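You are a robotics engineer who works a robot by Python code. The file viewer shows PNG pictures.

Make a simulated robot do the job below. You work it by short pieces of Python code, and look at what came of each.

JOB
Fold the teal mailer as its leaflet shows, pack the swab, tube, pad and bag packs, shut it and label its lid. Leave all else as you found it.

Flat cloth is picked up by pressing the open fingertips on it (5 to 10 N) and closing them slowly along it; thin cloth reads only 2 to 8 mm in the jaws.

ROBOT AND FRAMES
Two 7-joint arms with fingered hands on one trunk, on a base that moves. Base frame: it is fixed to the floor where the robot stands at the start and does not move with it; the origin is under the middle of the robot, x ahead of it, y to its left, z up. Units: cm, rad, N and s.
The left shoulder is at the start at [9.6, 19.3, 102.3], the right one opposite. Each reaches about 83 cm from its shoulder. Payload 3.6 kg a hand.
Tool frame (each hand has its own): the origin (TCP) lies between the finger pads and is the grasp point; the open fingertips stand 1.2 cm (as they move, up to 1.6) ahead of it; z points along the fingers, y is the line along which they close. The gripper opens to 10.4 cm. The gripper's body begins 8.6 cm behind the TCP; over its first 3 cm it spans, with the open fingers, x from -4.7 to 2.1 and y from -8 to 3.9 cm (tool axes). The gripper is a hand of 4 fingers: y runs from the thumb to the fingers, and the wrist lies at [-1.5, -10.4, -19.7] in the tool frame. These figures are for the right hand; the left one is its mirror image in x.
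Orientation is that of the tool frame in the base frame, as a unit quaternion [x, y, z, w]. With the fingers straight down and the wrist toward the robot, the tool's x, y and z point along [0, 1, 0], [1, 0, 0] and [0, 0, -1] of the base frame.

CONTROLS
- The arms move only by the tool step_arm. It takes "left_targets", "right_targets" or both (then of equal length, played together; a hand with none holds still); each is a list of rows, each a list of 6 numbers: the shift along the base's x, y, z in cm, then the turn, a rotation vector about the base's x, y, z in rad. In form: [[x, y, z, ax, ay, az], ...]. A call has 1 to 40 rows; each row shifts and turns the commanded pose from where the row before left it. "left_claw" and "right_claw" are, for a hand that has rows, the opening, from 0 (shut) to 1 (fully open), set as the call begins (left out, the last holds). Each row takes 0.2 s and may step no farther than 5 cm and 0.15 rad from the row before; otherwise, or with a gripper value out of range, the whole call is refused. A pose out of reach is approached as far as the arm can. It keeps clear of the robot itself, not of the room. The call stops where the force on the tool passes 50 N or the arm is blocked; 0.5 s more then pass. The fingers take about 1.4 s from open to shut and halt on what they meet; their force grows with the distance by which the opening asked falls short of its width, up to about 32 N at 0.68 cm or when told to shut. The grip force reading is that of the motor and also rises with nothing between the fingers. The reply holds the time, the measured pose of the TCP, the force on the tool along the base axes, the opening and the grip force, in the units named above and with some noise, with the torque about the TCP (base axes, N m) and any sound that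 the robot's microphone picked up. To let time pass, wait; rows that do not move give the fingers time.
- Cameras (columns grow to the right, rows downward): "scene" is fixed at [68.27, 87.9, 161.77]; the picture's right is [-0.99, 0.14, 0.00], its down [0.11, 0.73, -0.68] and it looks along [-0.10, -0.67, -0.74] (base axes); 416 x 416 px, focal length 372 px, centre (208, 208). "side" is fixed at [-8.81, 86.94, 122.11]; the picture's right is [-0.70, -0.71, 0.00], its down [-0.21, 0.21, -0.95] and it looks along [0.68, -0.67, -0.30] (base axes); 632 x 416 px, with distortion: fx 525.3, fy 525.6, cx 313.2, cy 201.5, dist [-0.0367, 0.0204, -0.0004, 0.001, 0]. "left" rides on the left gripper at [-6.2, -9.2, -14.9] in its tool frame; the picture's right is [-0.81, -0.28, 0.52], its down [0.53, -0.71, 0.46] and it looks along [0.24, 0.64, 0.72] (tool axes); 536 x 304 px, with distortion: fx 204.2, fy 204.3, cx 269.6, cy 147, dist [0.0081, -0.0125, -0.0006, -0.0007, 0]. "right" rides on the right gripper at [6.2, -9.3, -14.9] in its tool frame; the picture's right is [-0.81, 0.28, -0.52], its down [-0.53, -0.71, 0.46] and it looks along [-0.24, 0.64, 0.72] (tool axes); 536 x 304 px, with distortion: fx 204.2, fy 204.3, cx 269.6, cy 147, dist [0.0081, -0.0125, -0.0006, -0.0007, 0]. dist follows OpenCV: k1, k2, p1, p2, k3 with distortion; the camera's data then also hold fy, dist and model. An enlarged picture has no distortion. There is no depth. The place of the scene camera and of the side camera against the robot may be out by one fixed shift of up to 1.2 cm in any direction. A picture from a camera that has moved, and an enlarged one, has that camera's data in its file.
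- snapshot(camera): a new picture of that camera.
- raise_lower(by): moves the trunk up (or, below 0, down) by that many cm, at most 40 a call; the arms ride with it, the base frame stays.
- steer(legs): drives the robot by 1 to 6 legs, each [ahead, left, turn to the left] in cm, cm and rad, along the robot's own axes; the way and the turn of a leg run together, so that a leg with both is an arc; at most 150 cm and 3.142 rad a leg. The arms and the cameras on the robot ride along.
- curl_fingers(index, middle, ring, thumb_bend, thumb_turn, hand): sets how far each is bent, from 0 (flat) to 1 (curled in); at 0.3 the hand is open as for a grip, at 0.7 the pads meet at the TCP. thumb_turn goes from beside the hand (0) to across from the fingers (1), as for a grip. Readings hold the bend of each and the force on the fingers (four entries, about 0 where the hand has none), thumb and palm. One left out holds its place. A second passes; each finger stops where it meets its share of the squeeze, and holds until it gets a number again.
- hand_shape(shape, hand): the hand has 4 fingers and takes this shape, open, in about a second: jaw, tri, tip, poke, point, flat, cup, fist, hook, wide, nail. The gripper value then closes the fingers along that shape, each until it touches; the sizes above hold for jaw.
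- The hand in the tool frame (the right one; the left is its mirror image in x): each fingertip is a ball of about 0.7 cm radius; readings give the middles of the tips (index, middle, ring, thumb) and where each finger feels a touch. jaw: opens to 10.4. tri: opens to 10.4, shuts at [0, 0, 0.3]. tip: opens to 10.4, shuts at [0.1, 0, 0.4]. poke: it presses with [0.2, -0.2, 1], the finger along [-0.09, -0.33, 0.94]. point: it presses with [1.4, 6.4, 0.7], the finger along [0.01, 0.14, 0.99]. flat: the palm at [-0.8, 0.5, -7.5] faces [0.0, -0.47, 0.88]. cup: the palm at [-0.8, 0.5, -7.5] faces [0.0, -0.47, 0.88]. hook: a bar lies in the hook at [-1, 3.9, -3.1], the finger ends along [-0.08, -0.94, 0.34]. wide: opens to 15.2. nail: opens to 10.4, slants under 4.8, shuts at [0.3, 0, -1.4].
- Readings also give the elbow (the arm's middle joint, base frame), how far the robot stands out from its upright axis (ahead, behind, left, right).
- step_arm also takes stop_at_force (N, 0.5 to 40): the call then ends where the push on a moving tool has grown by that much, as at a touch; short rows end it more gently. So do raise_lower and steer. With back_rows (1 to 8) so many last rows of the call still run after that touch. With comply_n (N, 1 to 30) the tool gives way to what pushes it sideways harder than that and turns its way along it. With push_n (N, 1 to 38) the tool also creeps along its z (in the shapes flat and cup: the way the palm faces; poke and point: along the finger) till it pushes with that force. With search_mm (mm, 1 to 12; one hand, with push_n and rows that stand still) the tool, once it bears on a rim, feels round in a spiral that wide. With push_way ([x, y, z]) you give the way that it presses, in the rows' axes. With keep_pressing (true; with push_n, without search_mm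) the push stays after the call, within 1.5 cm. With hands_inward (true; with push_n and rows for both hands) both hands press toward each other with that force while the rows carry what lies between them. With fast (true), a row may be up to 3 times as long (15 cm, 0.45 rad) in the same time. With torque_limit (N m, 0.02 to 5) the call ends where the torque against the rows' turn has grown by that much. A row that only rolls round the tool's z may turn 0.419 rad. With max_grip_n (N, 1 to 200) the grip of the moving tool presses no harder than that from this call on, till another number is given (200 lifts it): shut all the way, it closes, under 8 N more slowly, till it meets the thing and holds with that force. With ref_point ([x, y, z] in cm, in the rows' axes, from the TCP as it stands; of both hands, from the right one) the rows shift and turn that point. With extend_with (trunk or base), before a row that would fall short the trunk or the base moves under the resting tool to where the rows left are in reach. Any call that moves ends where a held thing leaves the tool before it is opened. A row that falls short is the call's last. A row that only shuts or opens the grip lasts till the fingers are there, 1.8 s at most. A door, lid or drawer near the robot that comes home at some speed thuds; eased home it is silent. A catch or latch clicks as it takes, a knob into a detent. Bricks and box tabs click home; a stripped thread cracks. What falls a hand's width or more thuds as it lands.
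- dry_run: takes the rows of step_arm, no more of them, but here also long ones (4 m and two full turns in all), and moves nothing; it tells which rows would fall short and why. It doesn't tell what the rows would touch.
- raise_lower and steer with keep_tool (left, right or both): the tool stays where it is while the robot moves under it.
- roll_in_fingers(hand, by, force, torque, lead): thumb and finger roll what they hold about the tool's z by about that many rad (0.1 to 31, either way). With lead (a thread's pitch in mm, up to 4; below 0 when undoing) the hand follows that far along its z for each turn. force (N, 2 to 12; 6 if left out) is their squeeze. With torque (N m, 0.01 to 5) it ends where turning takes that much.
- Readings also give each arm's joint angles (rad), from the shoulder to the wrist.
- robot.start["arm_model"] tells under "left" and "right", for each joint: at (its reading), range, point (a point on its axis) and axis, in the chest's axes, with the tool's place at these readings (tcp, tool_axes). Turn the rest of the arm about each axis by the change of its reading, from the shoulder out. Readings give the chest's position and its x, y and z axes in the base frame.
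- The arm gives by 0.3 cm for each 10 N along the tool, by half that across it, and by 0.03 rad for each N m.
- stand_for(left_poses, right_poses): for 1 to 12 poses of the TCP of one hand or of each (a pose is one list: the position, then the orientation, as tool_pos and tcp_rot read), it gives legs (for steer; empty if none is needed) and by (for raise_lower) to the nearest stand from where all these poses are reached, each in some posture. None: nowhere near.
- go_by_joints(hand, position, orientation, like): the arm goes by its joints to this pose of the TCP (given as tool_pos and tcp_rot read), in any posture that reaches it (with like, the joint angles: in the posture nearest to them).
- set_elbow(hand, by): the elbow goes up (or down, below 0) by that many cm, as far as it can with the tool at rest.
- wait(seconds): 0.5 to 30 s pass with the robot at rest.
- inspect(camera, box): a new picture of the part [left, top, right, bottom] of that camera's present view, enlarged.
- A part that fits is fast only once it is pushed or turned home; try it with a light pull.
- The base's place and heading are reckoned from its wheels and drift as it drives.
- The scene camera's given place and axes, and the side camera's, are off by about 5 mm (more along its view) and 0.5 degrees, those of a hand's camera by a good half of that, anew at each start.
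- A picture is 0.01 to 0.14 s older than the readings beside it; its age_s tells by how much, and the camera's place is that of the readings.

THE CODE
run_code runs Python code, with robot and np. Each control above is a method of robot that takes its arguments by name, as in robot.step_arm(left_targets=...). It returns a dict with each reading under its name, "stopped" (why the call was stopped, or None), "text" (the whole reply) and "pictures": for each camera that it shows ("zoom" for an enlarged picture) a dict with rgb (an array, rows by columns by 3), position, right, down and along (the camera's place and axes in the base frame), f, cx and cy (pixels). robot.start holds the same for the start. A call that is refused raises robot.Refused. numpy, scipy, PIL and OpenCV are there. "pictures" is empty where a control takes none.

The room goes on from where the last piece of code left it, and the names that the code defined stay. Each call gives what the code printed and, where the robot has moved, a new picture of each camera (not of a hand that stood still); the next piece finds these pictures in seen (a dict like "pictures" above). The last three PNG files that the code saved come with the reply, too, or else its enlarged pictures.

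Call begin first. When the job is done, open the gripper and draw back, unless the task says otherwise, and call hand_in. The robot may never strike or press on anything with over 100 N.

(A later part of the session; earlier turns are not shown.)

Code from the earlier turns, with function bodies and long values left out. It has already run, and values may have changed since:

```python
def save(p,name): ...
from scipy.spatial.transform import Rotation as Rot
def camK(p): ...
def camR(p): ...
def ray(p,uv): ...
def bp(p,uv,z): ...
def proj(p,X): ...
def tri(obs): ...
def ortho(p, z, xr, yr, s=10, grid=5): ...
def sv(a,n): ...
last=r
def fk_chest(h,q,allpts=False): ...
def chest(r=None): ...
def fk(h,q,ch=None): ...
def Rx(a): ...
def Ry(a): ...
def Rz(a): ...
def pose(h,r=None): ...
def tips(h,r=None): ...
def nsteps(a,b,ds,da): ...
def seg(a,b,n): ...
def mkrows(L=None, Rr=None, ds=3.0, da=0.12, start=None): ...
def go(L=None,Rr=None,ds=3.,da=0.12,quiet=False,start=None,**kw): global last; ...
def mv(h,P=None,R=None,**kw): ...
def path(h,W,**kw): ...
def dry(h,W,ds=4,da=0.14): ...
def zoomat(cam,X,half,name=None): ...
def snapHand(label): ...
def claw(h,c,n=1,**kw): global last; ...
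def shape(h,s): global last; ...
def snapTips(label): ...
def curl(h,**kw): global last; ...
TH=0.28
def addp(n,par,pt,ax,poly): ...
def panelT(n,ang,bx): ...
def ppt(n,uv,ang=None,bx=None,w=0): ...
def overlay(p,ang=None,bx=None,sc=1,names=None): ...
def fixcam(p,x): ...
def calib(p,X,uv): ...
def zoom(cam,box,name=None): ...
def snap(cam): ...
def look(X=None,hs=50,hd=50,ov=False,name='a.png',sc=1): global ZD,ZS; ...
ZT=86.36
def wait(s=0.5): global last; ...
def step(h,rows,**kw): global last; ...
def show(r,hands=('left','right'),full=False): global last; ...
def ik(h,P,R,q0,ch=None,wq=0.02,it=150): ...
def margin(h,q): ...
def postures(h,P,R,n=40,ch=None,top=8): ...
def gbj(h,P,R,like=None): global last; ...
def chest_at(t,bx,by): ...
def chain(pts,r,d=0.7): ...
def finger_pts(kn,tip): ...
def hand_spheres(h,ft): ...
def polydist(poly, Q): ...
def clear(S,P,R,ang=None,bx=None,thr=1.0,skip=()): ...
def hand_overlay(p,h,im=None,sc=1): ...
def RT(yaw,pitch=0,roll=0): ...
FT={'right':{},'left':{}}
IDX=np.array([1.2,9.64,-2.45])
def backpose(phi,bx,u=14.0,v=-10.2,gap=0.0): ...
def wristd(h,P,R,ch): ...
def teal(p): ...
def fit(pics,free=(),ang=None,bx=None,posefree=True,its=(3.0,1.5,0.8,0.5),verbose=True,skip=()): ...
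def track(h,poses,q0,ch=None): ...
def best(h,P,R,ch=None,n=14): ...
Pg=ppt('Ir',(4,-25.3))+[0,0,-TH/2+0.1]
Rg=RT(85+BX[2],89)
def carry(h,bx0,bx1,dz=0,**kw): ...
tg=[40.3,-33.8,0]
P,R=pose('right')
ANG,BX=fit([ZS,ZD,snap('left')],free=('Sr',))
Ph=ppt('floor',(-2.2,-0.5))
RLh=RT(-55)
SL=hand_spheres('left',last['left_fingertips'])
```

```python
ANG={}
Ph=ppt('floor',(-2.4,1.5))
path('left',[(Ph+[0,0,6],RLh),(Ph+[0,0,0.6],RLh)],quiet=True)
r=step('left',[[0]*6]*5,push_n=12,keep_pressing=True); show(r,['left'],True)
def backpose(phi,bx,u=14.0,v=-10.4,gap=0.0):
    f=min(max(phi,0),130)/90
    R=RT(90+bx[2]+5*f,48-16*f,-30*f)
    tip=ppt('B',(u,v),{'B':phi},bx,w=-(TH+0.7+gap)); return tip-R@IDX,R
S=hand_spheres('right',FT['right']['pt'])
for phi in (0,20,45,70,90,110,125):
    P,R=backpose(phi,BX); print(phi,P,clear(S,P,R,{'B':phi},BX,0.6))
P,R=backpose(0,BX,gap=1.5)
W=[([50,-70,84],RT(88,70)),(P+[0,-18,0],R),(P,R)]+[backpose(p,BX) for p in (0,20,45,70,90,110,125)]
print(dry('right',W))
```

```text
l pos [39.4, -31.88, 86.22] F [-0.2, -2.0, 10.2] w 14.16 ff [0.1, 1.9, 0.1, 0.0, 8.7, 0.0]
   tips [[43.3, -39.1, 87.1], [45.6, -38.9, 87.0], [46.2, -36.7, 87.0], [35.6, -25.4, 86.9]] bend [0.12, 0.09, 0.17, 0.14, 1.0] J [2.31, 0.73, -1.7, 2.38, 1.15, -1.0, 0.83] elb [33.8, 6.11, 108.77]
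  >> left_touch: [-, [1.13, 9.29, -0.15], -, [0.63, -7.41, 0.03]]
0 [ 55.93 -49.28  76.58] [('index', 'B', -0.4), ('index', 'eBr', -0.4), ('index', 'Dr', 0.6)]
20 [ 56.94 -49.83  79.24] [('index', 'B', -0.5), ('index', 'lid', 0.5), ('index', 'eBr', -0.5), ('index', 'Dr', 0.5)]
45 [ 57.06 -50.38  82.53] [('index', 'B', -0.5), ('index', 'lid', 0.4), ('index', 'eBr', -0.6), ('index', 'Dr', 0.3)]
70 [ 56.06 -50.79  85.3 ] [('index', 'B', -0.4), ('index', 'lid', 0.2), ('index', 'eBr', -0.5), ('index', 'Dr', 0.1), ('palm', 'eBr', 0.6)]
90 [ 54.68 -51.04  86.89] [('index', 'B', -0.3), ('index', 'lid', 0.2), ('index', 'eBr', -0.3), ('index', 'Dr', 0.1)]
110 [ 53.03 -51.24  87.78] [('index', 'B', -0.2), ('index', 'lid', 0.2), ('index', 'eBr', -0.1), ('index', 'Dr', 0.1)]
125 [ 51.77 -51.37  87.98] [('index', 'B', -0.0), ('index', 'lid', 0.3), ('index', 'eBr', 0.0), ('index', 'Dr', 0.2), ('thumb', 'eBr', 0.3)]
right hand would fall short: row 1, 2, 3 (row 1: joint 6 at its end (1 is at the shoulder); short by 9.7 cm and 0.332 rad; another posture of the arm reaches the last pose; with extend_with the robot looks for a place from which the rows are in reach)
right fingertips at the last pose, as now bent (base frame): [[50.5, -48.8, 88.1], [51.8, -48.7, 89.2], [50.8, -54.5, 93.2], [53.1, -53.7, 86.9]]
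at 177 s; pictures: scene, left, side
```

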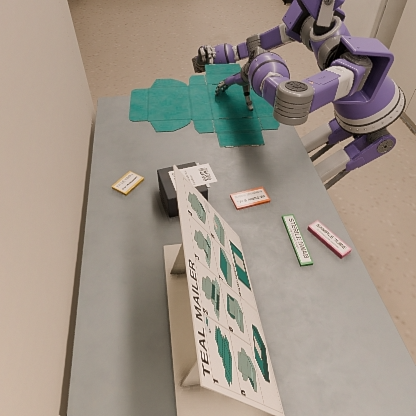

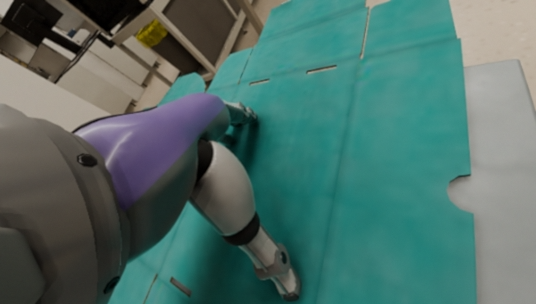

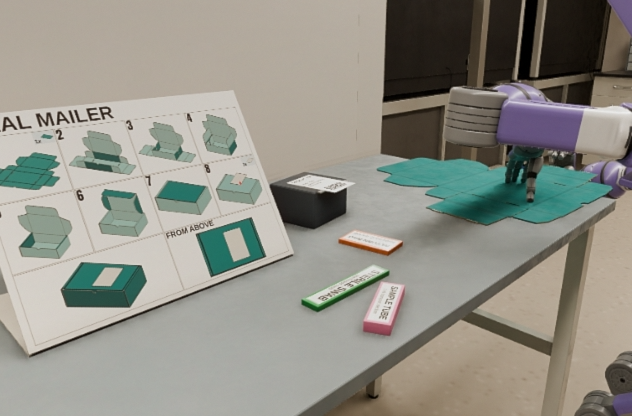

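```python
shape('right','point'); curl('right',index=0.0); wait(1.5); print(last['right_fingertips'])
def tp(tip,R,T=IDX): return (np.array(tip,float)-R@T,R)
def chk(h,W,S=None,ang=None,bx=None,thr=0.7,skip=(),start=None,n=6):
    S=S or hand_spheres(h,last[h+'_fingertips']); cur=start or pose(h)
    for i,w in enumerate(W):
        d={}
        for f in np.linspace(0,1,n)[1:]:
            P=cur[0]+(w[0]-cur[0])*f; R=Rot.from_rotvec(Rot.from_matrix(w[1]@cur[1].T).as_rotvec()*f).as_matrix()@cur[1]
            for k,nm,c in clear(S,P,R,ang,bx,thr,skip): d[k+'-'+nm]=min(d.get(k+'-'+nm,9),c)
        print(' seg',i,d); cur=w
W=[tp([47,-66,95],RT(65,65)),tp([52,-65,82],RT(62,46)),tp([55,-53,82.5],RT(75,46)),backpose(0,BX,gap=1.5)]
chk('right',W); print(dry('right',W+[backpose(p,BX) for p in (0,20,45,70,90,110,125)]))
```

```text
[[1.09, 9.69, -2.49], [-0.94, -0.68, -5.72], [-2.55, -0.97, -6.19], [1.8, 3.03, -2.74]]
 seg 0 {}
 seg 1 {}
 seg 2 {}
 seg 3 {}
every row is in reach
right fingertips at the last pose, as now bent (base frame): [[46.2, -44.1, 92.1], [49.6, -54.7, 92.3], [50.6, -55.1, 93.5], [47.9, -50.1, 89.6]]
at 182 s; pictures: scene, right, side
```

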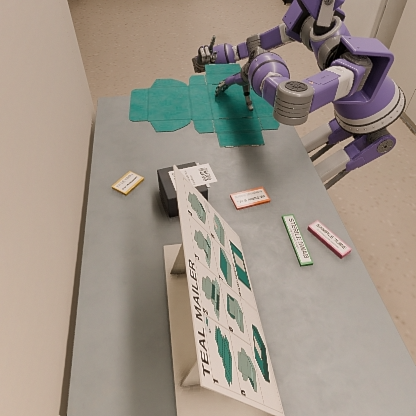

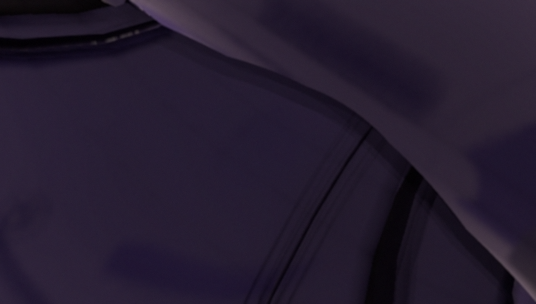

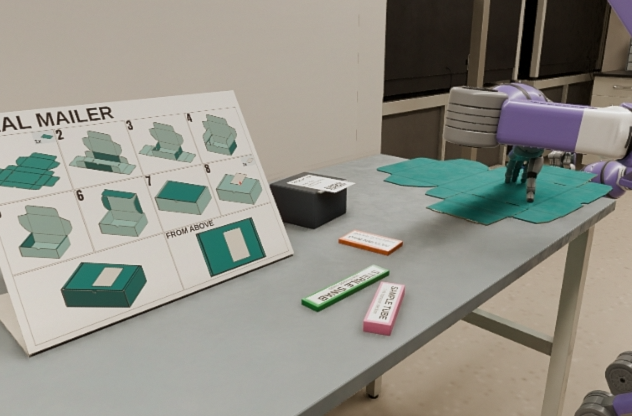

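```python
r=path('right',W,ds=2); show(r,['right'],True)
for seq in ((0,5,10),(20,30,45)):
    r=path('right',[backpose(p,BX) for p in seq],ds=0.6,stop_at_force=8); show(r)
look([50,-33,92],hs=90,hd=85); ANG,BX=fit([ZS,ZD],free=('B','lid','eBr'),ang={'B':45},its=(4,3,1.5,.8,.5)); look([50,-33,92],hs=90,hd=85,ov=True)
```

```text
r pos [55.99, -49.45, 75.06] F [-0.4, -0.9, 0.0] w 5.18 ff [0.0, 0.0, 0.0, 0.1, 0.0, 0.0]
r pos [55.99, -49.45, 75.06] F [-0.4, -0.9, 0.0] w 5.18 ff [0.0, 0.0, 0.0, 0.1, 0.0, 0.0]
   tips [[55.2, -44.8, 83.9], [56.7, -54.2, 78.4], [58.2, -54.8, 78.5], [54.2, -49.4, 79.1]] bend [0.0, 1.0, 1.0, 0.98, 0.87] J [1.4, 0.67, -0.83, 0.83, -0.62, 1.49, 1.32] elb [29.06, -68.84, 88.91]
r pos [56.75, -49.38, 77.83] F [0.1, -0.6, -3.4] w 4.97 ff [3.0, 0.0, 0.0, 0.0, 0.0, 0.0]
  >> right_touch: [[1.19, 9.02, -4.17], -, -, -]
l pos [39.45, -31.99, 86.25] F [0.1, -0.5, 12.0] w 14.22 ff [0.1, 0.9, 1.9, 0.0, 8.7, 0.0]
r pos [56.75, -49.38, 77.83] F [0.1, -0.6, -3.4] w 4.97 ff [3.0, 0.0, 0.0, 0.0, 0.0, 0.0]
  >> left_touch: [-, [1.05, 9.28, -0.23], [2.98, 7.77, -0.26], [0.66, -7.43, 0.01]]
  >> right_touch: [[1.19, 9.02, -4.17], -, -, -]
r pos [56.98, -50.61, 82.38] F [2.7, -0.2, -4.5] w 4.34 ff [5.9, 0.0, 0.1, 0.0, 0.0, 0.1]
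  >> right_touch: [[1.37, 8.07, -3.31], -, -, -]
l pos [39.56, -32.07, 86.34] F [-1.8, -0.7, 11.5] w 14.24 ff [0.0, 2.4, 4.9, 0.1, 4.1, 0.1]
r pos [56.98, -50.61, 82.38] F [2.7, -0.2, -4.5] w 4.34 ff [5.9, 0.0, 0.1, 0.0, 0.0, 0.1]
  >> left_touch: [-, [1.08, 9.22, -0.15], [2.86, 7.74, -0.18], [0.48, -7.55, -0.02]]
  >> right_touch: [[1.37, 8.07, -3.31], -, -, -]
fit bx [ 41.48 -33.9   -3.34] {'B': 32.1, 'lid': -3.1, 'eBr': 13.9} n [189, 154] med 0.18
at 192 s; pictures: scene, right, side, a.png
```

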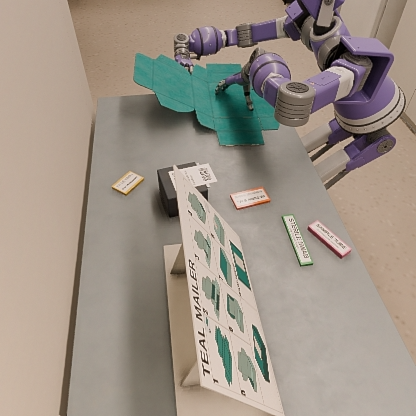

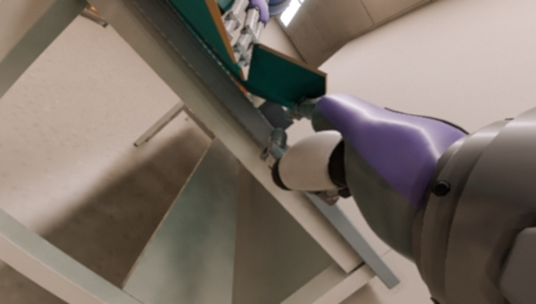

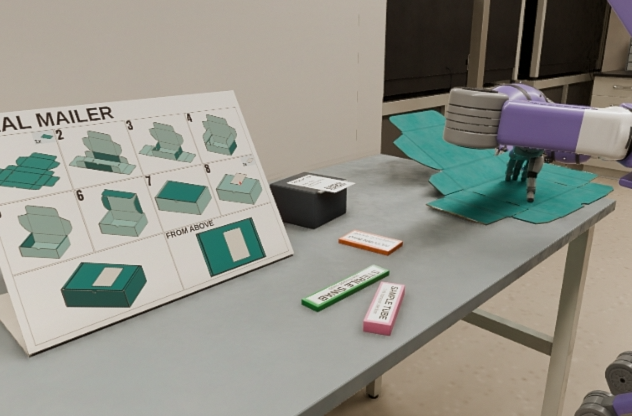

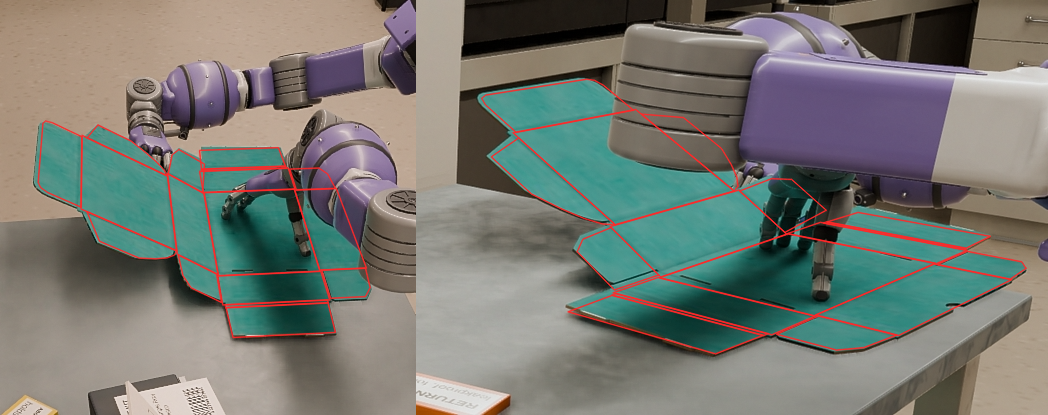

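```python
print(last['right_fingertips'],last['right_bend'])
for p in (30,20,8,-5):
    path('right',[backpose(p,BX)],ds=0.6,quiet=True); r=wait(0.6); print(p,r['right_wrist_force'],r['right_finger forces'][0],r['right_fingertips'][0],r['right_touch'] if 'right_touch' in r else '')
    look([50,-33,92],hs=90,hd=85); ANG,BX=fit([ZS,ZD],free=('B','lid','eBr'),ang={**ANG,'B':min(ANG['B'],p+2) if p>15 else ANG['B']-3},its=(4,3,1.5,.8,.5))
look([50,-33,92],hs=90,hd=85,ov=True)
```

```text
[[1.24, 8.71, -1.51], [-0.94, -0.68, -5.72], [-2.55, -0.97, -6.19], [1.8, 3.03, -2.74]] [0.07, 1.0, 1.0, 0.98, 0.87]
30 [0.3, -0.5, -3.9] 3.5 [1.25, 9.4, -2.08] [[1.68, 9.65, -2.67], None, None, None]
fit bx [ 41.39 -33.73  -4.04] {'B': 24.0, 'lid': -1.9, 'eBr': 2.7} n [186, 177] med 0.14
20 [1.7, 0.3, -2.8] 2.6 [1.2, 9.56, -2.36] [[1.68, 9.71, -2.96], None, None, None]
fit bx [ 41.31 -33.62  -4.52] {'B': 18.0, 'lid': -0.2, 'eBr': 2.0} n [187, 177] med 0.1
8 [1.2, -0.2, -0.6] 0.5 [1.13, 9.6, -2.46] [[1.32, 9.06, -4.09], None, None, None]
fit bx [ 41.29 -33.64  -4.45] {'B': 6.1, 'lid': -0.4, 'eBr': 1.6} n [182, 185] med 0.09
-5 [-0.1, -0.9, 0.1] 0.1 [1.13, 9.77, -2.5] 
fit bx [ 41.29 -33.64  -4.45] {'B': 5.5, 'lid': 0.3, 'eBr': 2.0} n [180, 186] med 0.1
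at 200 s; pictures: scene, right, side, a.png
```

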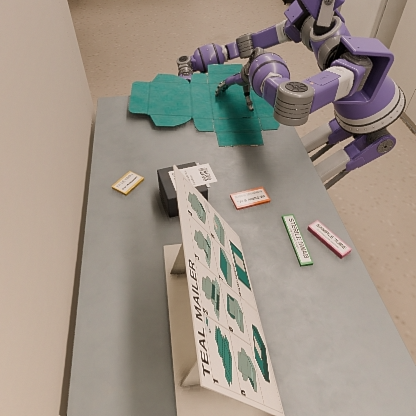

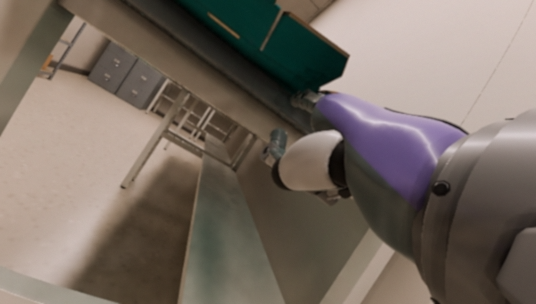

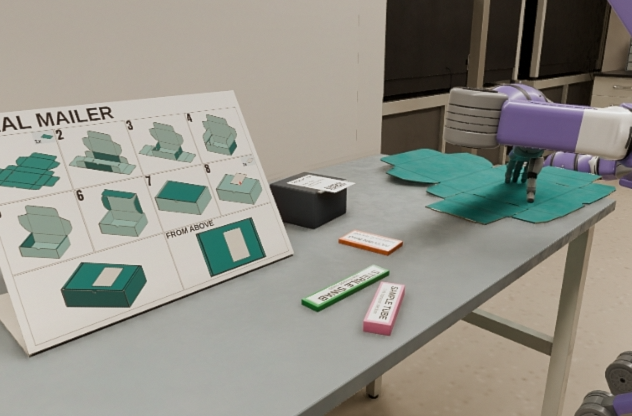

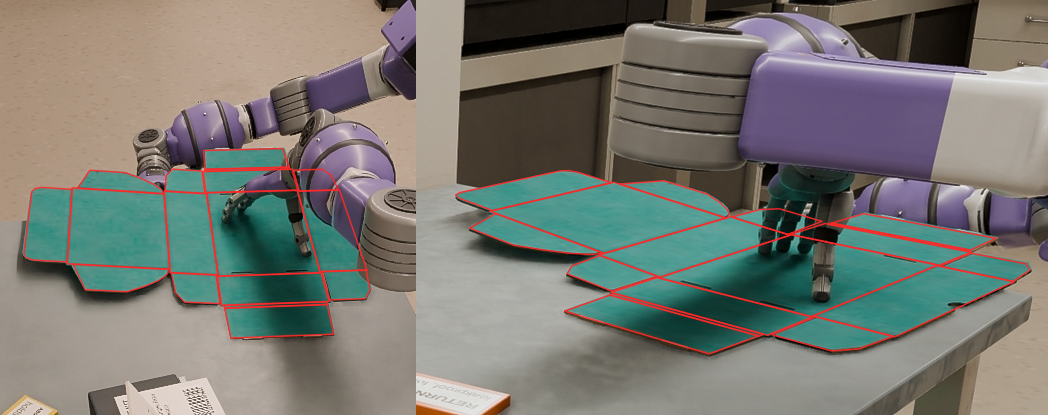

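```python
r=step('left',[[0]*6]*3,push_n=16,keep_pressing=True); show(r,['left'])
def backpose(phi,bx,u=14.0,v=-9.0,gap=0.0):
    f=min(max(phi,0),130)/90
    R=RT(90+bx[2]+8*f,52-18*f,-36*f)
    tip=ppt('B',(u,v),{'B':phi},bx,w=-(TH+0.7+gap)); return tip-R@IDX,R
print(dry('right',[backpose(p,BX) for p in (-5,20,45,70,90,110,125,135)]))
for seq in ((-5,10,20,30,45),(55,65),(75,85),(95,)):
    r=path('right',[backpose(p,BX) for p in seq],ds=0.6,stop_at_force=12); show(r); print(r['right_fingertips'][0])
    if r['stopped']: break
look([46,-33,97],hs=90,hd=95); ANG,BX=fit([ZS,ZD],free=('B','lid'),ang={'B':seq[-1]-11},its=(4,3,1.5,.8,.5)); look([46,-33,97],hs=90,hd=95,ov=True)
```

```text
l pos [39.44, -31.88, 86.12] F [0.0, -0.8, 15.8] w 14.32 ff [0.0, 3.3, 1.3, 0.1, 10.9, 0.0]
  >> left_touch: [-, [1.01, 9.18, -0.24], [3.03, 7.78, -0.16], [0.62, -7.5, -0.15]]
every row is in reach
right fingertips at the last pose, as now bent (base frame): [[44.8, -42.9, 91.5], [48.7, -53.3, 92.3], [49.5, -53.6, 93.6], [47.3, -48.7, 89.3]]
r pos [57.17, -49.07, 82.46] F [1.5, -1.4, -4.7] w 4.66 ff [4.7, 0.0, 0.0, 0.0, 0.0, 0.1]
  >> right_touch: [[1.68, 9.41, -2.52], -, -, -]
l pos [39.5, -31.86, 86.16] F [-1.6, 0.8, 15.5] w 14.35 ff [0.1, 1.3, 3.2, 0.0, 10.5, 0.0]
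r pos [57.17, -49.07, 82.46] F [1.5, -1.4, -4.7] w 4.66 ff [4.7, 0.0, 0.0, 0.0, 0.0, 0.1]
  >> left_touch: [-, [1.34, 9.19, -0.2], [2.78, 7.78, -0.28], [0.54, -7.59, -0.13]]
  >> right_touch: [[1.68, 9.41, -2.52], -, -, -]
[1.27, 9.14, -1.75]
r pos [56.61, -49.22, 84.81] F [2.4, -0.6, -3.1] w 4.84 ff [4.2, 0.0, 0.1, 0.1, 0.1, 0.1]
  >> right_touch: [[1.21, 7.67, -4.91], -, -, -]
l pos [39.34, -31.94, 86.17] F [-2.6, 0.3, 15.1] w 14.36 ff [0.1, 1.8, 2.6, 0.0, 10.0, 0.1]
r pos [56.61, -49.22, 84.81] F [2.4, -0.6, -3.1] w 4.84 ff [4.2, 0.0, 0.1, 0.1, 0.1, 0.1]
  >> left_touch: [-, [1.34, 9.2, -0.18], [2.63, 7.79, -0.2], [0.51, -7.62, -0.09]]
  >> right_touch: [[1.21, 7.67, -4.91], -, -, -]
[0.75, 9.25, -2.06]
r pos [55.34, -49.71, 86.88] F [3.4, -0.7, -2.4] w 4.66 ff [3.8, 0.0, 0.0, 0.1, 0.0, 0.0]
  >> right_touch: [[1.25, 6.59, -5.32], -, -, -]
l pos [39.4, -32.0, 86.27] F [-2.9, 1.5, 16.7] w 14.47 ff [0.1, 5.4, 1.9, 0.1, 9.2, 0.0]
r pos [55.34, -49.71, 86.88] F [3.4, -0.7, -2.4] w 4.66 ff [3.8, 0.0, 0.0, 0.1, 0.0, 0.0]
  >> left_touch: [-, [1.41, 8.97, -0.11], [2.49, 7.72, -0.05], [0.26, -7.76, -0.29]]
  >> right_touch: [[1.25, 6.59, -5.32], -, -, -]
[0.69, 8.98, -1.85]
r pos [54.81, -49.51, 87.53] F [1.5, -2.0, -2.2] w 4.62 ff [3.2, 0.0, 0.0, 0.0, 0.1, 0.0]
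  >> right_touch: [[1.49, 8.61, -3.74], -, -, -]
l pos [39.41, -31.97, 86.07] F [-4.0, 1.0, 14.5] w 14.49 ff [0.0, 0.3, 4.5, 0.0, 10.9, 0.1]
r pos [54.81, -49.51, 87.53] F [1.5, -2.0, -2.2] w 4.62 ff [3.2, 0.0, 0.0, 0.0, 0.1, 0.0]
  >> left_touch: [-, [0.97, 9.31, -0.19], [3.25, 7.89, -0.26], [0.29, -7.77, -0.21]]
  >> right_touch: [[1.49, 8.61, -3.74], -, -, -]
[1.18, 9.15, -1.9]
fit bx [ 41.14 -34.68  -8.  ] {'B': 71.2, 'lid': 15.6} n [106, 90] med 0.15
at 210 s; pictures: scene, right, side, a.png
```

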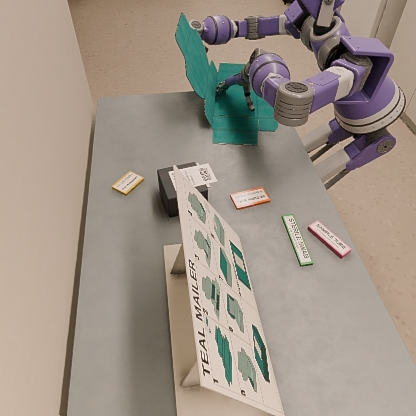

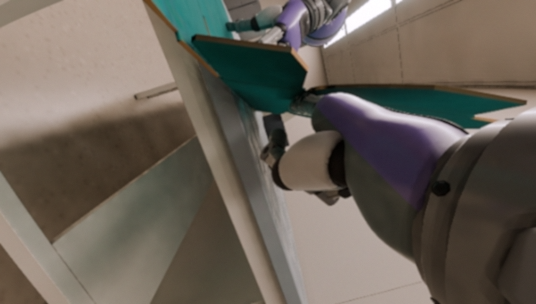

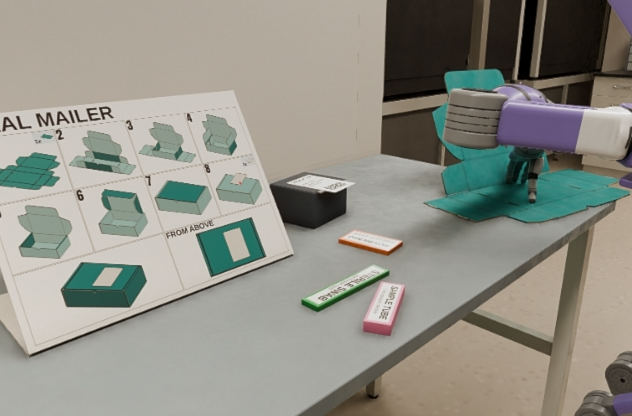

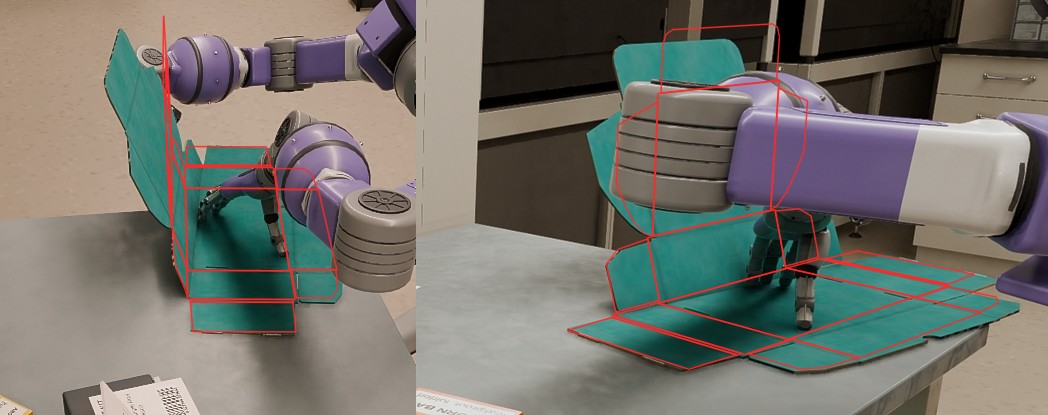

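```python
ANG,BX=fit([ZS,ZD],free=('B','lid','eBr'),ang={'B':70,'lid':-2},its=(3,1.5,.8,.5))
for p in (65,50,35):
    path('right',[backpose(p,BX,v=-9)],ds=0.6,quiet=True); r=wait(0.6); print(p,r['right_wrist_force'],r['right_finger forces'][0])
look([46,-33,97],hs=90,hd=95); ANG,BX=fit([ZS,ZD],free=('B',),ang={'B':47},its=(5,4,3,1.5,.8,.5)); ANG,BX=fit([ZS,ZD],free=('B','lid','eBr')); look([46,-33,97],hs=90,hd=95,ov=True)
```

```text
fit bx [ 39.65 -34.27 -12.01] {'B': 66.2, 'lid': -1.4, 'eBr': 108.9} n [169, 186] med 0.09
65 [2.4, -1.7, -1.1] 2.6
50 [1.2, -0.2, -0.5] 1.2
35 [-0.4, 0.1, -0.2] 0.1
fit bx [ 39.7  -34.27 -12.13] {'B': 34.3} n [175, 170] med 0.09
fit bx [ 39.7  -34.28 -12.09] {'B': 33.9, 'lid': 0.5, 'eBr': 3.4} n [175, 171] med 0.08
at 217 s; pictures: scene, right, side, a.png
```

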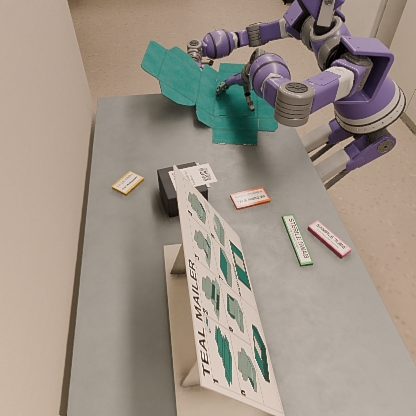

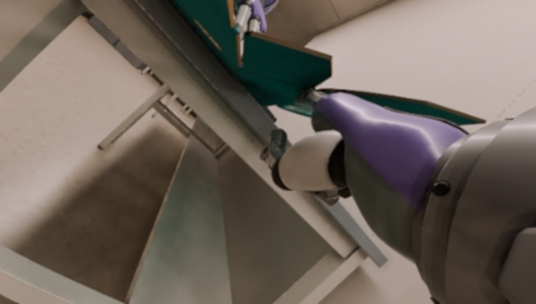

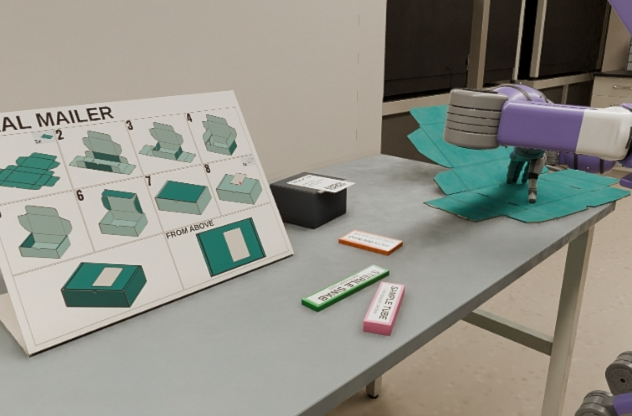

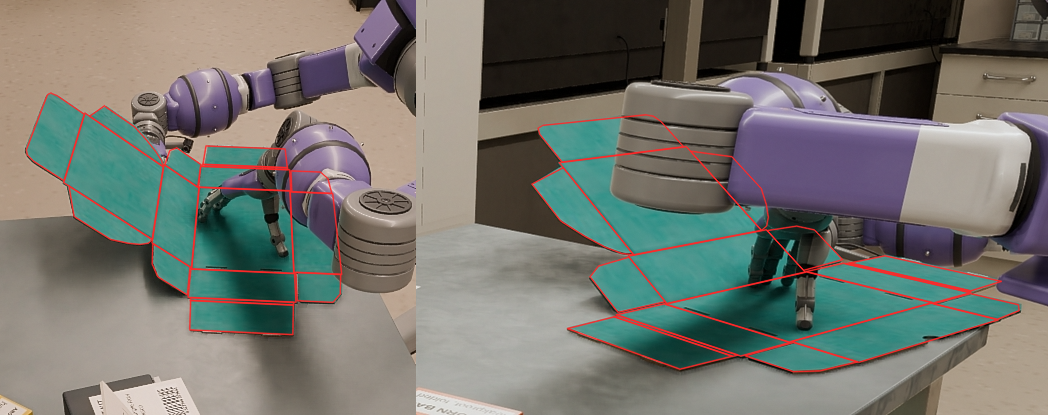

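```python
def lidpose(phi,bx,u=18.5,v=-6.5,gap=0.0,flex=0):
    f=min(max(phi,0),135)/90
    R=RT(90+bx[2]+2+12*f,52-18*f,-45*f)
    tip=ppt('B',(u,v),{'B':phi},bx,w=-(TH+0.7+gap)); return tip-R@IDX,R
for phi in (34,50,70,90,110,130):
    P,R=lidpose(phi,BX); print(phi,P,clear(S,P,R,{'B':phi},BX,0.8))
W=[backpose(28,BX),lidpose(28,BX,v=-8)]
chk('right',W); print(dry('right',W+[lidpose(p,BX) for p in (34,50,70,90,110,130)]))
SL=hand_spheres('left',last['left_fingertips'])
for phi in (95,100,105,110): print(phi,[c for c in clear(SL,*pose('left'),{'B':phi,'lid':5},BX,1.5,skip=('floor',)) if c[1]!='TABLE'])
```

```text
34 [ 58.33 -49.63  83.66] [('index', 'lid', -0.4), ('index', 'Dr', 0.0)]
50 [ 57.69 -49.66  86.9 ] [('index', 'lid', -0.3), ('index', 'Dr', 0.1)]
70 [ 55.89 -49.4   90.28] [('index', 'lid', -0.3), ('index', 'Dr', 0.2)]
90 [ 53.29 -48.9   92.61] [('index', 'lid', -0.2), ('index', 'Dr', 0.3)]
110 [ 50.27 -48.3   93.7 ] [('index', 'lid', -0.1), ('index', 'Dr', 0.4)]
130 [ 47.29 -47.74  93.52] [('index', 'lid', -0.1), ('index', 'Dr', 0.4)]
 seg 0 {'index-B': -0.3, 'index-lid': 0.1, 'index-eBr': -0.2, 'index-Dr': 0.1}
 seg 1 {'index-B': 0.3, 'index-lid': 0.3, 'index-eBr': 0.5, 'index-Dr': 0.4}
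every row is in reach
right fingertips at the last pose, as now bent (base frame): [[40.0, -41.0, 95.5], [43.6, -51.4, 96.6], [44.1, -51.8, 98.0], [42.9, -46.7, 93.5]]
95 [('middle', 'B', 0.3), ('ring', 'B', 0.4), ('thumb', 'F', 0.9)]
100 [('middle', 'B', 0.3), ('ring', 'B', 0.4), ('thumb', 'F', 0.9)]
105 [('middle', 'B', 0.2), ('ring', 'B', 0.3), ('ring', 'lid', 1.4), ('thumb', 'F', 0.9), ('palm', 'lid', 1.4)]
110 [('middle', 'B', 0.2), ('ring', 'B', 0.1), ('ring', 'lid', 0.8), ('thumb', 'F', 0.9), ('palm', 'B', 1.4), ('palm', 'lid', 0.6), ('wrist', 'lid', 1.3), ('wrist', 'T', 1.2)]
at 217 s; pictures: scene, side
```

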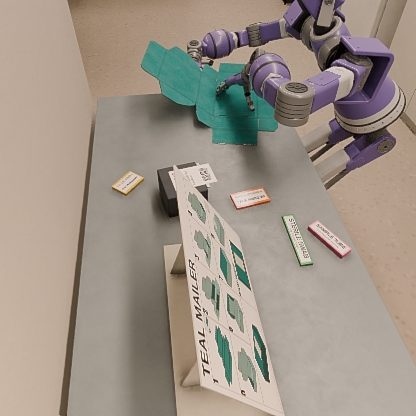

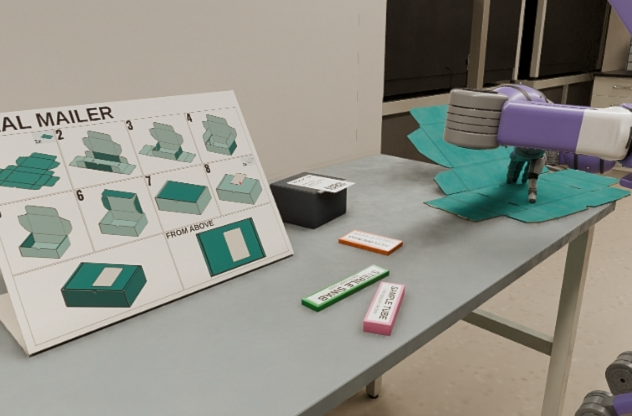

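```python
def see(free=(),X=None,ang=None,hs=90,hd=95,its=(4,3,1.5,.8,.5),cams=(),ov=True,pre=None,posefree=True,skip=()):
    global ANG,BX
    X=X if X is not None else [BX[0]+4,BX[1],96]
    look(X,hs=hs,hd=hd); pics=[ZS,ZD]+[snap(c) for c in cams]; a={**ANG,**(ang or {})}
    if pre: a,BX=fit(pics,free=pre,ang=a,its=(6,5,4,3),verbose=False,posefree=posefree,skip=skip)
    ANG,BX=fit(pics,free=free,ang=a,its=its,posefree=posefree,skip=skip)
    if ov:
        a,b=overlay(ZS),overlay(ZD); hh=min(len(a),len(b)); sv(np.hstack([a[:hh],b[:hh]]),'a.png')
    return pics
path('right',W,ds=1,quiet=True)
for seq in ((34,45,55,65,75),(85,95),(105,)):
    r=path('right',[lidpose(p,BX) for p in seq],ds=0.8,stop_at_force=10); show(r); print(r['right_fingertips'][0])
    if r['stopped']: break
see(('B','lid'),ang={'B':98,'lid':5},pre=('B',));
```

```text
r pos [55.38, -49.12, 90.99] F [1.8, 0.0, -0.4] w 4.78 ff [2.1, 0.1, 0.0, 0.1, 0.0, 0.0]
  >> right_touch: [[1.54, 9.72, -2.66], -, -, -]
l pos [39.24, -31.88, 86.04] F [-6.2, -1.1, 15.3] w 14.44 ff [0.1, 0.6, 6.1, 0.1, 10.4, 0.0]
r pos [55.38, -49.12, 90.99] F [1.8, 0.0, -0.4] w 4.78 ff [2.1, 0.1, 0.0, 0.1, 0.0, 0.0]
  >> left_touch: [-, [0.82, 9.46, -0.28], [3.3, 8.24, -0.43], [0.36, -7.76, -0.26]]
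  >> right_touch: [[1.54, 9.72, -2.66], -, -, -]
[1.17, 9.28, -2.13]
r pos [52.63, -48.75, 92.95] F [1.4, -0.6, -1.2] w 4.7 ff [1.9, 0.0, 0.0, 0.0, 0.1, 0.0]
  >> right_touch: [[1.65, 9.55, -2.51], -, -, -]
l pos [39.27, -31.97, 86.11] F [-6.7, -0.8, 15.8] w 14.43 ff [0.1, 1.4, 10.3, 0.0, 9.9, 0.0]
r pos [52.63, -48.75, 92.95] F [1.4, -0.6, -1.2] w 4.7 ff [1.9, 0.0, 0.0, 0.0, 0.1, 0.0]
  >> left_touch: [-, [0.77, 9.33, -0.19], [3.22, 8.12, -0.18], [0.48, -7.69, -0.17]]
  >> right_touch: [[1.65, 9.55, -2.51], -, -, -]
[1.21, 9.22, -1.94]
r pos [50.96, -48.47, 93.47] F [2.7, -1.0, -1.5] w 4.71 ff [2.6, 0.1, 0.1, 0.1, 0.0, 0.0]
  >> right_touch: [[1.56, 9.46, -2.45], -, -, -]
l pos [39.2, -32.0, 86.03] F [-5.8, 0.8, 15.0] w 14.43 ff [0.0, 4.2, 6.6, 0.0, 12.4, 0.0]
r pos [50.96, -48.47, 93.47] F [2.7, -1.0, -1.5] w 4.71 ff [2.6, 0.1, 0.1, 0.1, 0.0, 0.0]
  >> left_touch: [-, [1.43, 9.62, -0.94], [3.03, 8.12, -0.71], [0.46, -7.62, -0.17]]
  >> right_touch: [[1.56, 9.46, -2.45], -, -, -]
[1.0, 9.14, -1.83]
fit bx [ 39.62 -34.35 -12.38] {'B': 97.5, 'lid': 4.2} n [247, 188] med 0.09
at 228 s; pictures: scene, right, side, a.png
```

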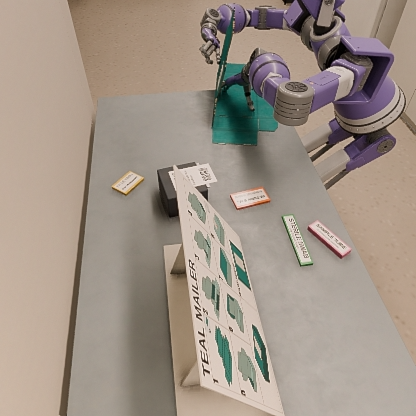

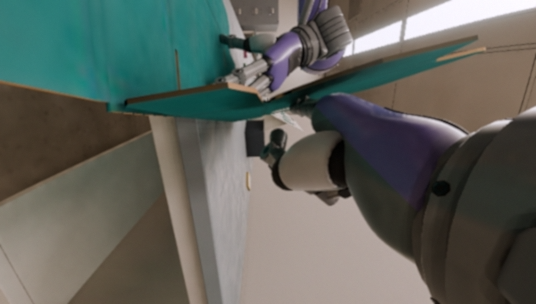

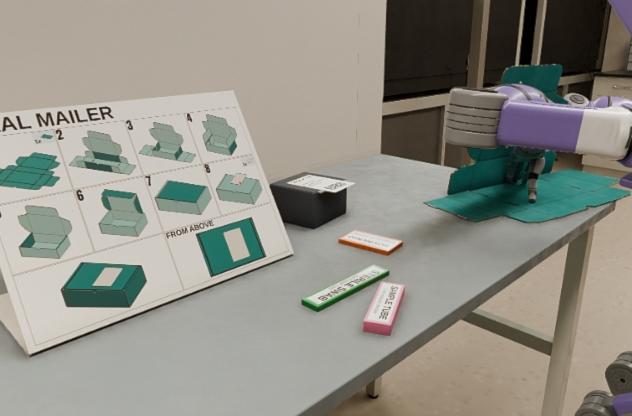

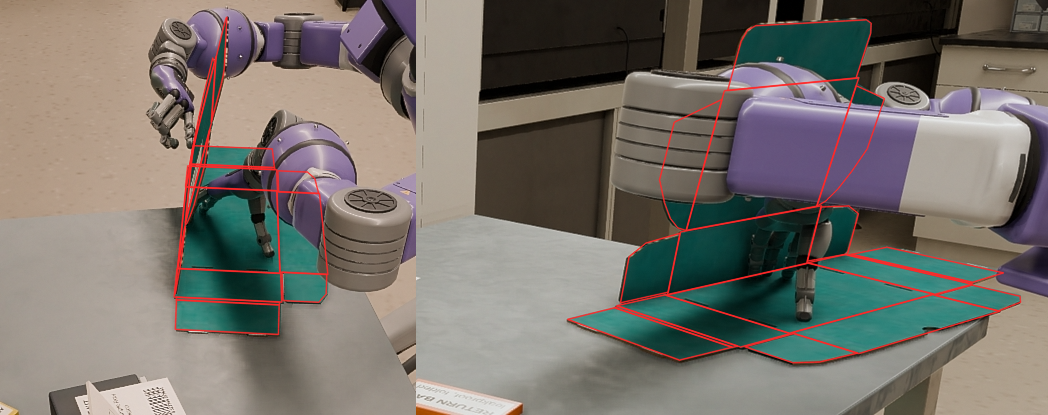

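```python
path('right',[lidpose(p,BX) for p in (90,75,62,55)],ds=0.8,quiet=True); wait(0.6); show(last,['right'])
see(('B','lid'),ang={'B':68,'lid':0},pre=('B',))
res=[]
for yaw in (-10,-25,-40,-55,-70,-85):
  for roll in (0,-15,-30,15,30):
    for uf in (-1,-3,-5):
        R=Rz(BX[2])@RT(yaw,0,roll); ft=np.array(last['left_fingertips']); W_=ft@R.T
        k=np.argmin(W_[:3,2]); P=ppt('floor',(uf,-5))-W_[k]+[0,0,0.65]
        th=Rz(-BX[2])@(P+W_[3]-[BX[0],BX[1],ZT])
        c=[c for c in clear(SL,P,R,{'B':130,'lid':6},BX,3,skip=('floor','F','Sl','eFl')) if c[1]!='TABLE']
        m=min([x[2] for x in c]+[3])
        if m>0.8 and th[0]>-14.5: print(yaw,roll,uf,'clear',m,'thumb',th,'wrist',P+R@[1.5,-10.4,-19.7])
```

```text
r pos [57.1, -49.93, 88.12] F [0.0, 0.5, 0.5] w 5.15 ff [0.1, 0.0, 0.1, 0.0, 0.0, 0.1]
fit bx [ 39.71 -34.24 -12.05] {'B': 58.5, 'lid': 0.1} n [174, 193] med 0.09
-40 15 -3 clear 1.2 thumb [-14.25   6.24   0.78] wrist [ 22.33 -25.39 105.77]
-40 30 -1 clear 2.5 thumb [-12.3    6.18   1.14] wrist [ 20.53 -28.74 104.49]
-40 30 -3 clear 3 thumb [-14.3    6.18   1.14] wrist [ 18.57 -28.32 104.49]
-55 30 -3 clear 2.3 thumb [-11.02   8.72   1.14] wrist [ 21.79 -24.22 104.49]
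-55 30 -5 clear 3 thumb [-13.02   8.72   1.14] wrist [ 19.84 -23.81 104.49]
-70 30 -5 clear 1.0 thumb [-9.19 10.33  1.14] wrist [ 24.   -20.69 104.49]
at 232 s; pictures: scene, right, side, a.png
```

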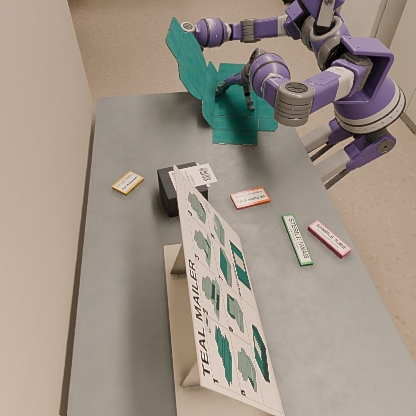

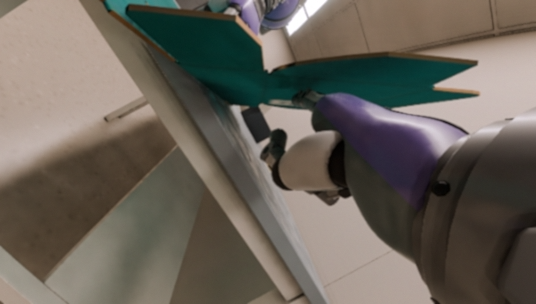

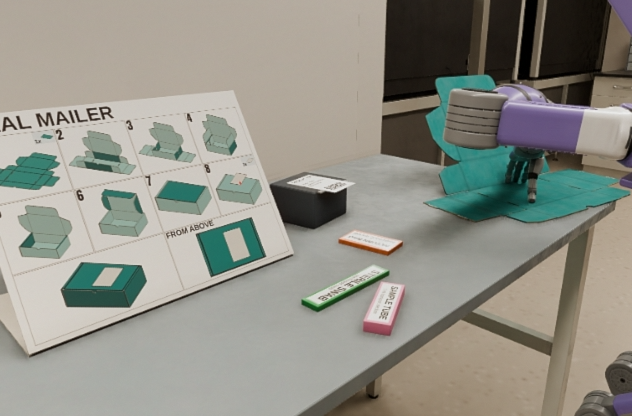

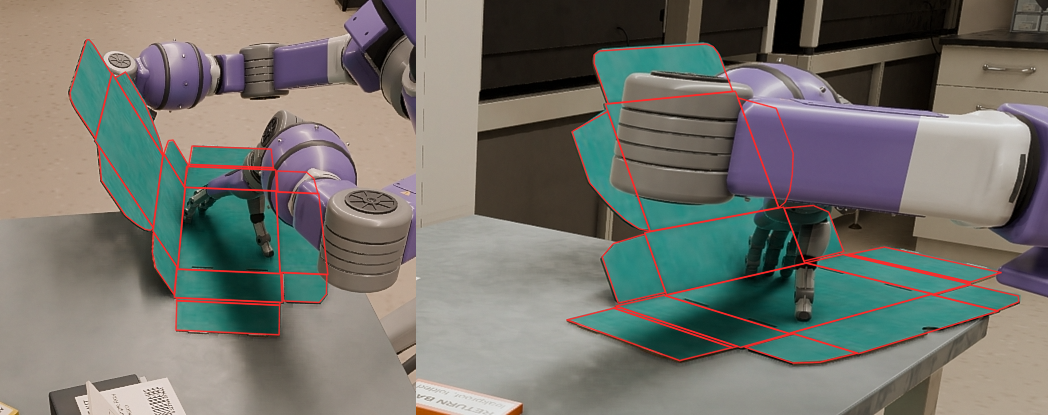

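```python
FLATL=np.array([[-1.2,9.5,-2.4],[1.14,10.2,-1.6],[3.25,9.4,-2.0],[-4.2,5.6,-4.6]]); SLf=hand_spheres('left',FLATL)
def seat(ft,R,X,idx=(0,1,2),r=0.68):
    W_=np.array(ft)[list(idx)]@R.T; c=W_.mean(0); return np.array(X)-[c[0],c[1],W_[:,2].min()-r]
for yaw in (-90,-78):
  for pitch in (10,18,24):
    for u,v in ((-2,1),(-3.5,1),(-1,4)):
        R=Rz(BX[2])@RT(yaw,pitch); P=seat(FLATL,R,ppt('floor',(u,v)))
        c=[c for c in clear(SLf,P,R,{'B':132,'lid':6},BX,2,skip=('floor',)) if c[1]!='TABLE' and not(c[0] in('index','middle','ring') and c[1] in('F',))]
        print(yaw,pitch,u,v,np.round(P+R@[1.5,-10.4,-19.7]),sorted(c,key=lambda a:a[2])[:3])
```

```text
-90 10 -2 1 [ 43. -11. 101.] [('wrist', 'Dl', -2.0), ('palm', 'Dl', -1.3), ('palm', 'lid', 0.1)]
-90 10 -3.5 1 [ 42. -10. 101.] [('wrist', 'Dl', -1.9), ('palm', 'Dl', -0.4), ('palm', 'lid', 1.0)]
-90 10 -1 4 [ 45.  -8. 101.] [('palm', 'Dl', -0.6), ('ring', 'Dl', 0.4), ('palm', 'lid', 0.5)]
-90 18 -2 1 [44. -9. 98.] [('wrist', 'Dl', 0.0), ('palm', 'Dl', 0.3), ('palm', 'lid', 1.3)]
-90 18 -3.5 1 [42. -9. 98.] [('wrist', 'Dl', 0.2), ('palm', 'Dl', 1.3), ('thumb', 'F', 1.4)]
-90 18 -1 4 [45. -6. 98.] [('palm', 'eBl', 0.7), ('palm', 'Dl', 0.8), ('palm', 'B', 1.1)]
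-90 24 -2 1 [44. -8. 95.] [('thenar', 'Sl', 0.3), ('thumb', 'F', 0.9), ('thumb', 'Sl', 1.1)]
-90 24 -3.5 1 [42. -8. 95.] [('thenar', 'Sl', 0.3), ('thumb', 'F', 0.8), ('thenar', 'F', 1.0)]
-90 24 -1 4 [45. -5. 95.] [('thenar', 'Sl', 0.3), ('thenar', 'Pl', 0.5), ('thumb', 'Sl', 0.8)]
-78 10 -2 1 [ 38. -10. 101.] [('wrist', 'Dl', -1.2), ('palm', 'Dl', 0.7), ('palm', 'lid', 1.5)]
-78 10 -3.5 1 [ 37. -10. 101.] [('wrist', 'Dl', -0.4), ('palm', 'Dl', 1.7)]
-78 10 -1 4 [ 40.  -7. 101.] [('palm', 'Dl', 0.2), ('wrist', 'Dl', 0.9), ('ring', 'Dl', 1.6)]
-78 18 -2 1 [38. -8. 98.] [('wrist', 'Dl', 1.2), ('thumb', 'F', 1.4), ('thenar', 'Sl', 1.6)]
-78 18 -3.5 1 [37. -8. 98.] [('thumb', 'F', 1.4), ('thenar', 'F', 1.6), ('thenar', 'eFl', 1.6)]
-78 18 -1 4 [40. -6. 98.] [('thumb', 'F', 1.5), ('thenar', 'Sl', 1.6), ('thumb', 'Sl', 1.9)]
-78 24 -2 1 [38. -7. 95.] [('thenar', 'Sl', 0.3), ('thenar', 'F', 0.5), ('thenar', 'eFl', 0.6)]
-78 24 -3.5 1 [37. -7. 95.] [('thenar', 'F', 0.3), ('thenar', 'eFl', 0.3), ('thenar', 'Sl', 0.3)]
-78 24 -1 4 [40. -5. 95.] [('thenar', 'Sl', 0.3), ('thumb', 'Sl', 0.8), ('thenar', 'Pl', 0.8)]
at 232 s; pictures: none, as the robot has not moved
```

```python
P,R=pose('left'); path('left',[(P+[-1,0.5,1.5],R),(P+[-4,5,4],R)],ds=1.5,quiet=True)
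shape('left','flat'); curl('left',index=0.06,middle=0.03,ring=0.07); wait(0.7); ft=np.array(last['left_fingertips']); print(ft.tolist())
R=Rz(BX[2])@RT(-72,16); P=seat(ft,R,ppt('floor',(-1,2))); print((ft@R.T+P))
W=[(P+[0,0,4],R),(P+[0,0,0.3],R)]; chk('left',W,thr=1.0); print(dry('left',W))
print(track('left',W,last['left_joint angles']))
```

```text
STOPPED: stopped in row 4 (left hand): the held thing left the tool; the commanded pose is now the measured one
l pos [38.32, -31.31, 86.8] F [0.2, -1.0, 0.2] w 14.09 ff [0.1, 0.0, 0.0, 0.0, 0.0, 0.1]
[[-1.01, 9.09, -1.78], [1.08, 10.2, -1.72], [3.27, 8.98, -1.65], [-4.12, 5.6, -4.57]]
[[ 37.   -31.95  87.2 ]
 [ 39.19 -32.82  87.44]
 [ 41.25 -31.44  87.04]
 [ 33.48 -28.18  88.92]]
 seg 0 {}
 seg 1 {'index-floor': 0.4, 'index-TABLE': 0.7, 'middle-floor': 0.7, 'middle-TABLE': 1.0, 'ring-floor': 0.3, 'ring-TABLE': 0.6}
every row is in reach
left fingertips at the last pose, as now bent (base frame): [[37.0, -31.9, 87.4], [39.3, -32.9, 87.6], [41.3, -31.5, 87.3], [33.6, -28.2, 89.2]]
[(np.float64(0.0), 0.17, array([ 2.22,  1.25, -1.72,  2.35,  2.  , -0.65, -0.63]), array([ 21.38,  16.09, 105.71])), (np.float64(0.0), 0.19, array([ 2.14,  1.24, -1.77,  2.33,  1.94, -0.58, -0.69]), array([ 21.75,  15.91, 104.55]))]
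at 235 s; pictures: scene, left, side
```

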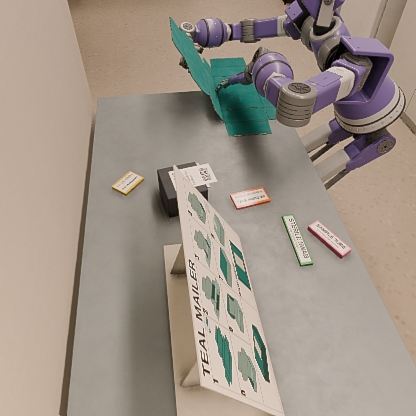

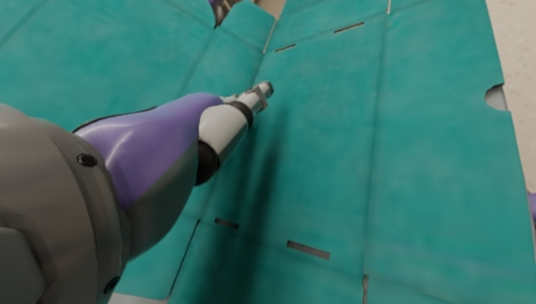

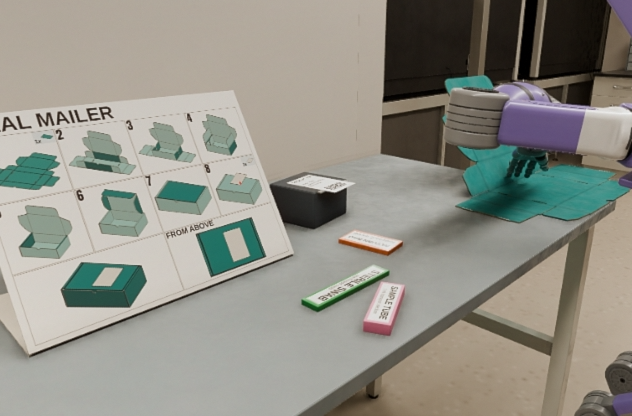

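```python
def multifit(pics,free,inits,its=(6,5,4,3,1.5,.8,.5)):
    out=[]
    for a,b in inits:
        A,Bx=fit(pics,free=free,ang={**ANG,**a},bx=b,its=its); out.append((A,Bx))
    return out
look([40,-36,94],hs=90,hd=95); cl=snap('left')
o=multifit([ZS,ZD,cl],('B',),[({},[36,-36,0]),({},[36,-37,5]),({},[37,-38,-4])])
ANG,BX=o[0]; sv(np.hstack([overlay(ZS)[:415],overlay(ZD)]),'a.png'); sv(overlay(cl),'b.png'); wait(.5); show(last)
```

```text
fit bx [ 38.24 -39.1   -1.85] {'B': 57.4} n [173, 156, 43] med 0.08
fit bx [ 38.24 -39.09  -1.86] {'B': 57.4} n [173, 156, 43] med 0.08
fit bx [ 38.24 -39.09  -1.85] {'B': 57.4} n [173, 157, 43] med 0.08
l pos [38.35, -31.34, 86.78] F [0.5, 0.5, -0.5] w 3.84 ff [0.0, 0.1, 0.0, 0.1, 0.1, 0.1]
r pos [57.32, -49.79, 87.88] F [0.1, 0.5, 0.1] w 5.15 ff [0.0, 0.1, 0.0, 0.0, 0.0, 0.0]
at 236 s; pictures: scene, side, a.png, b.png
```

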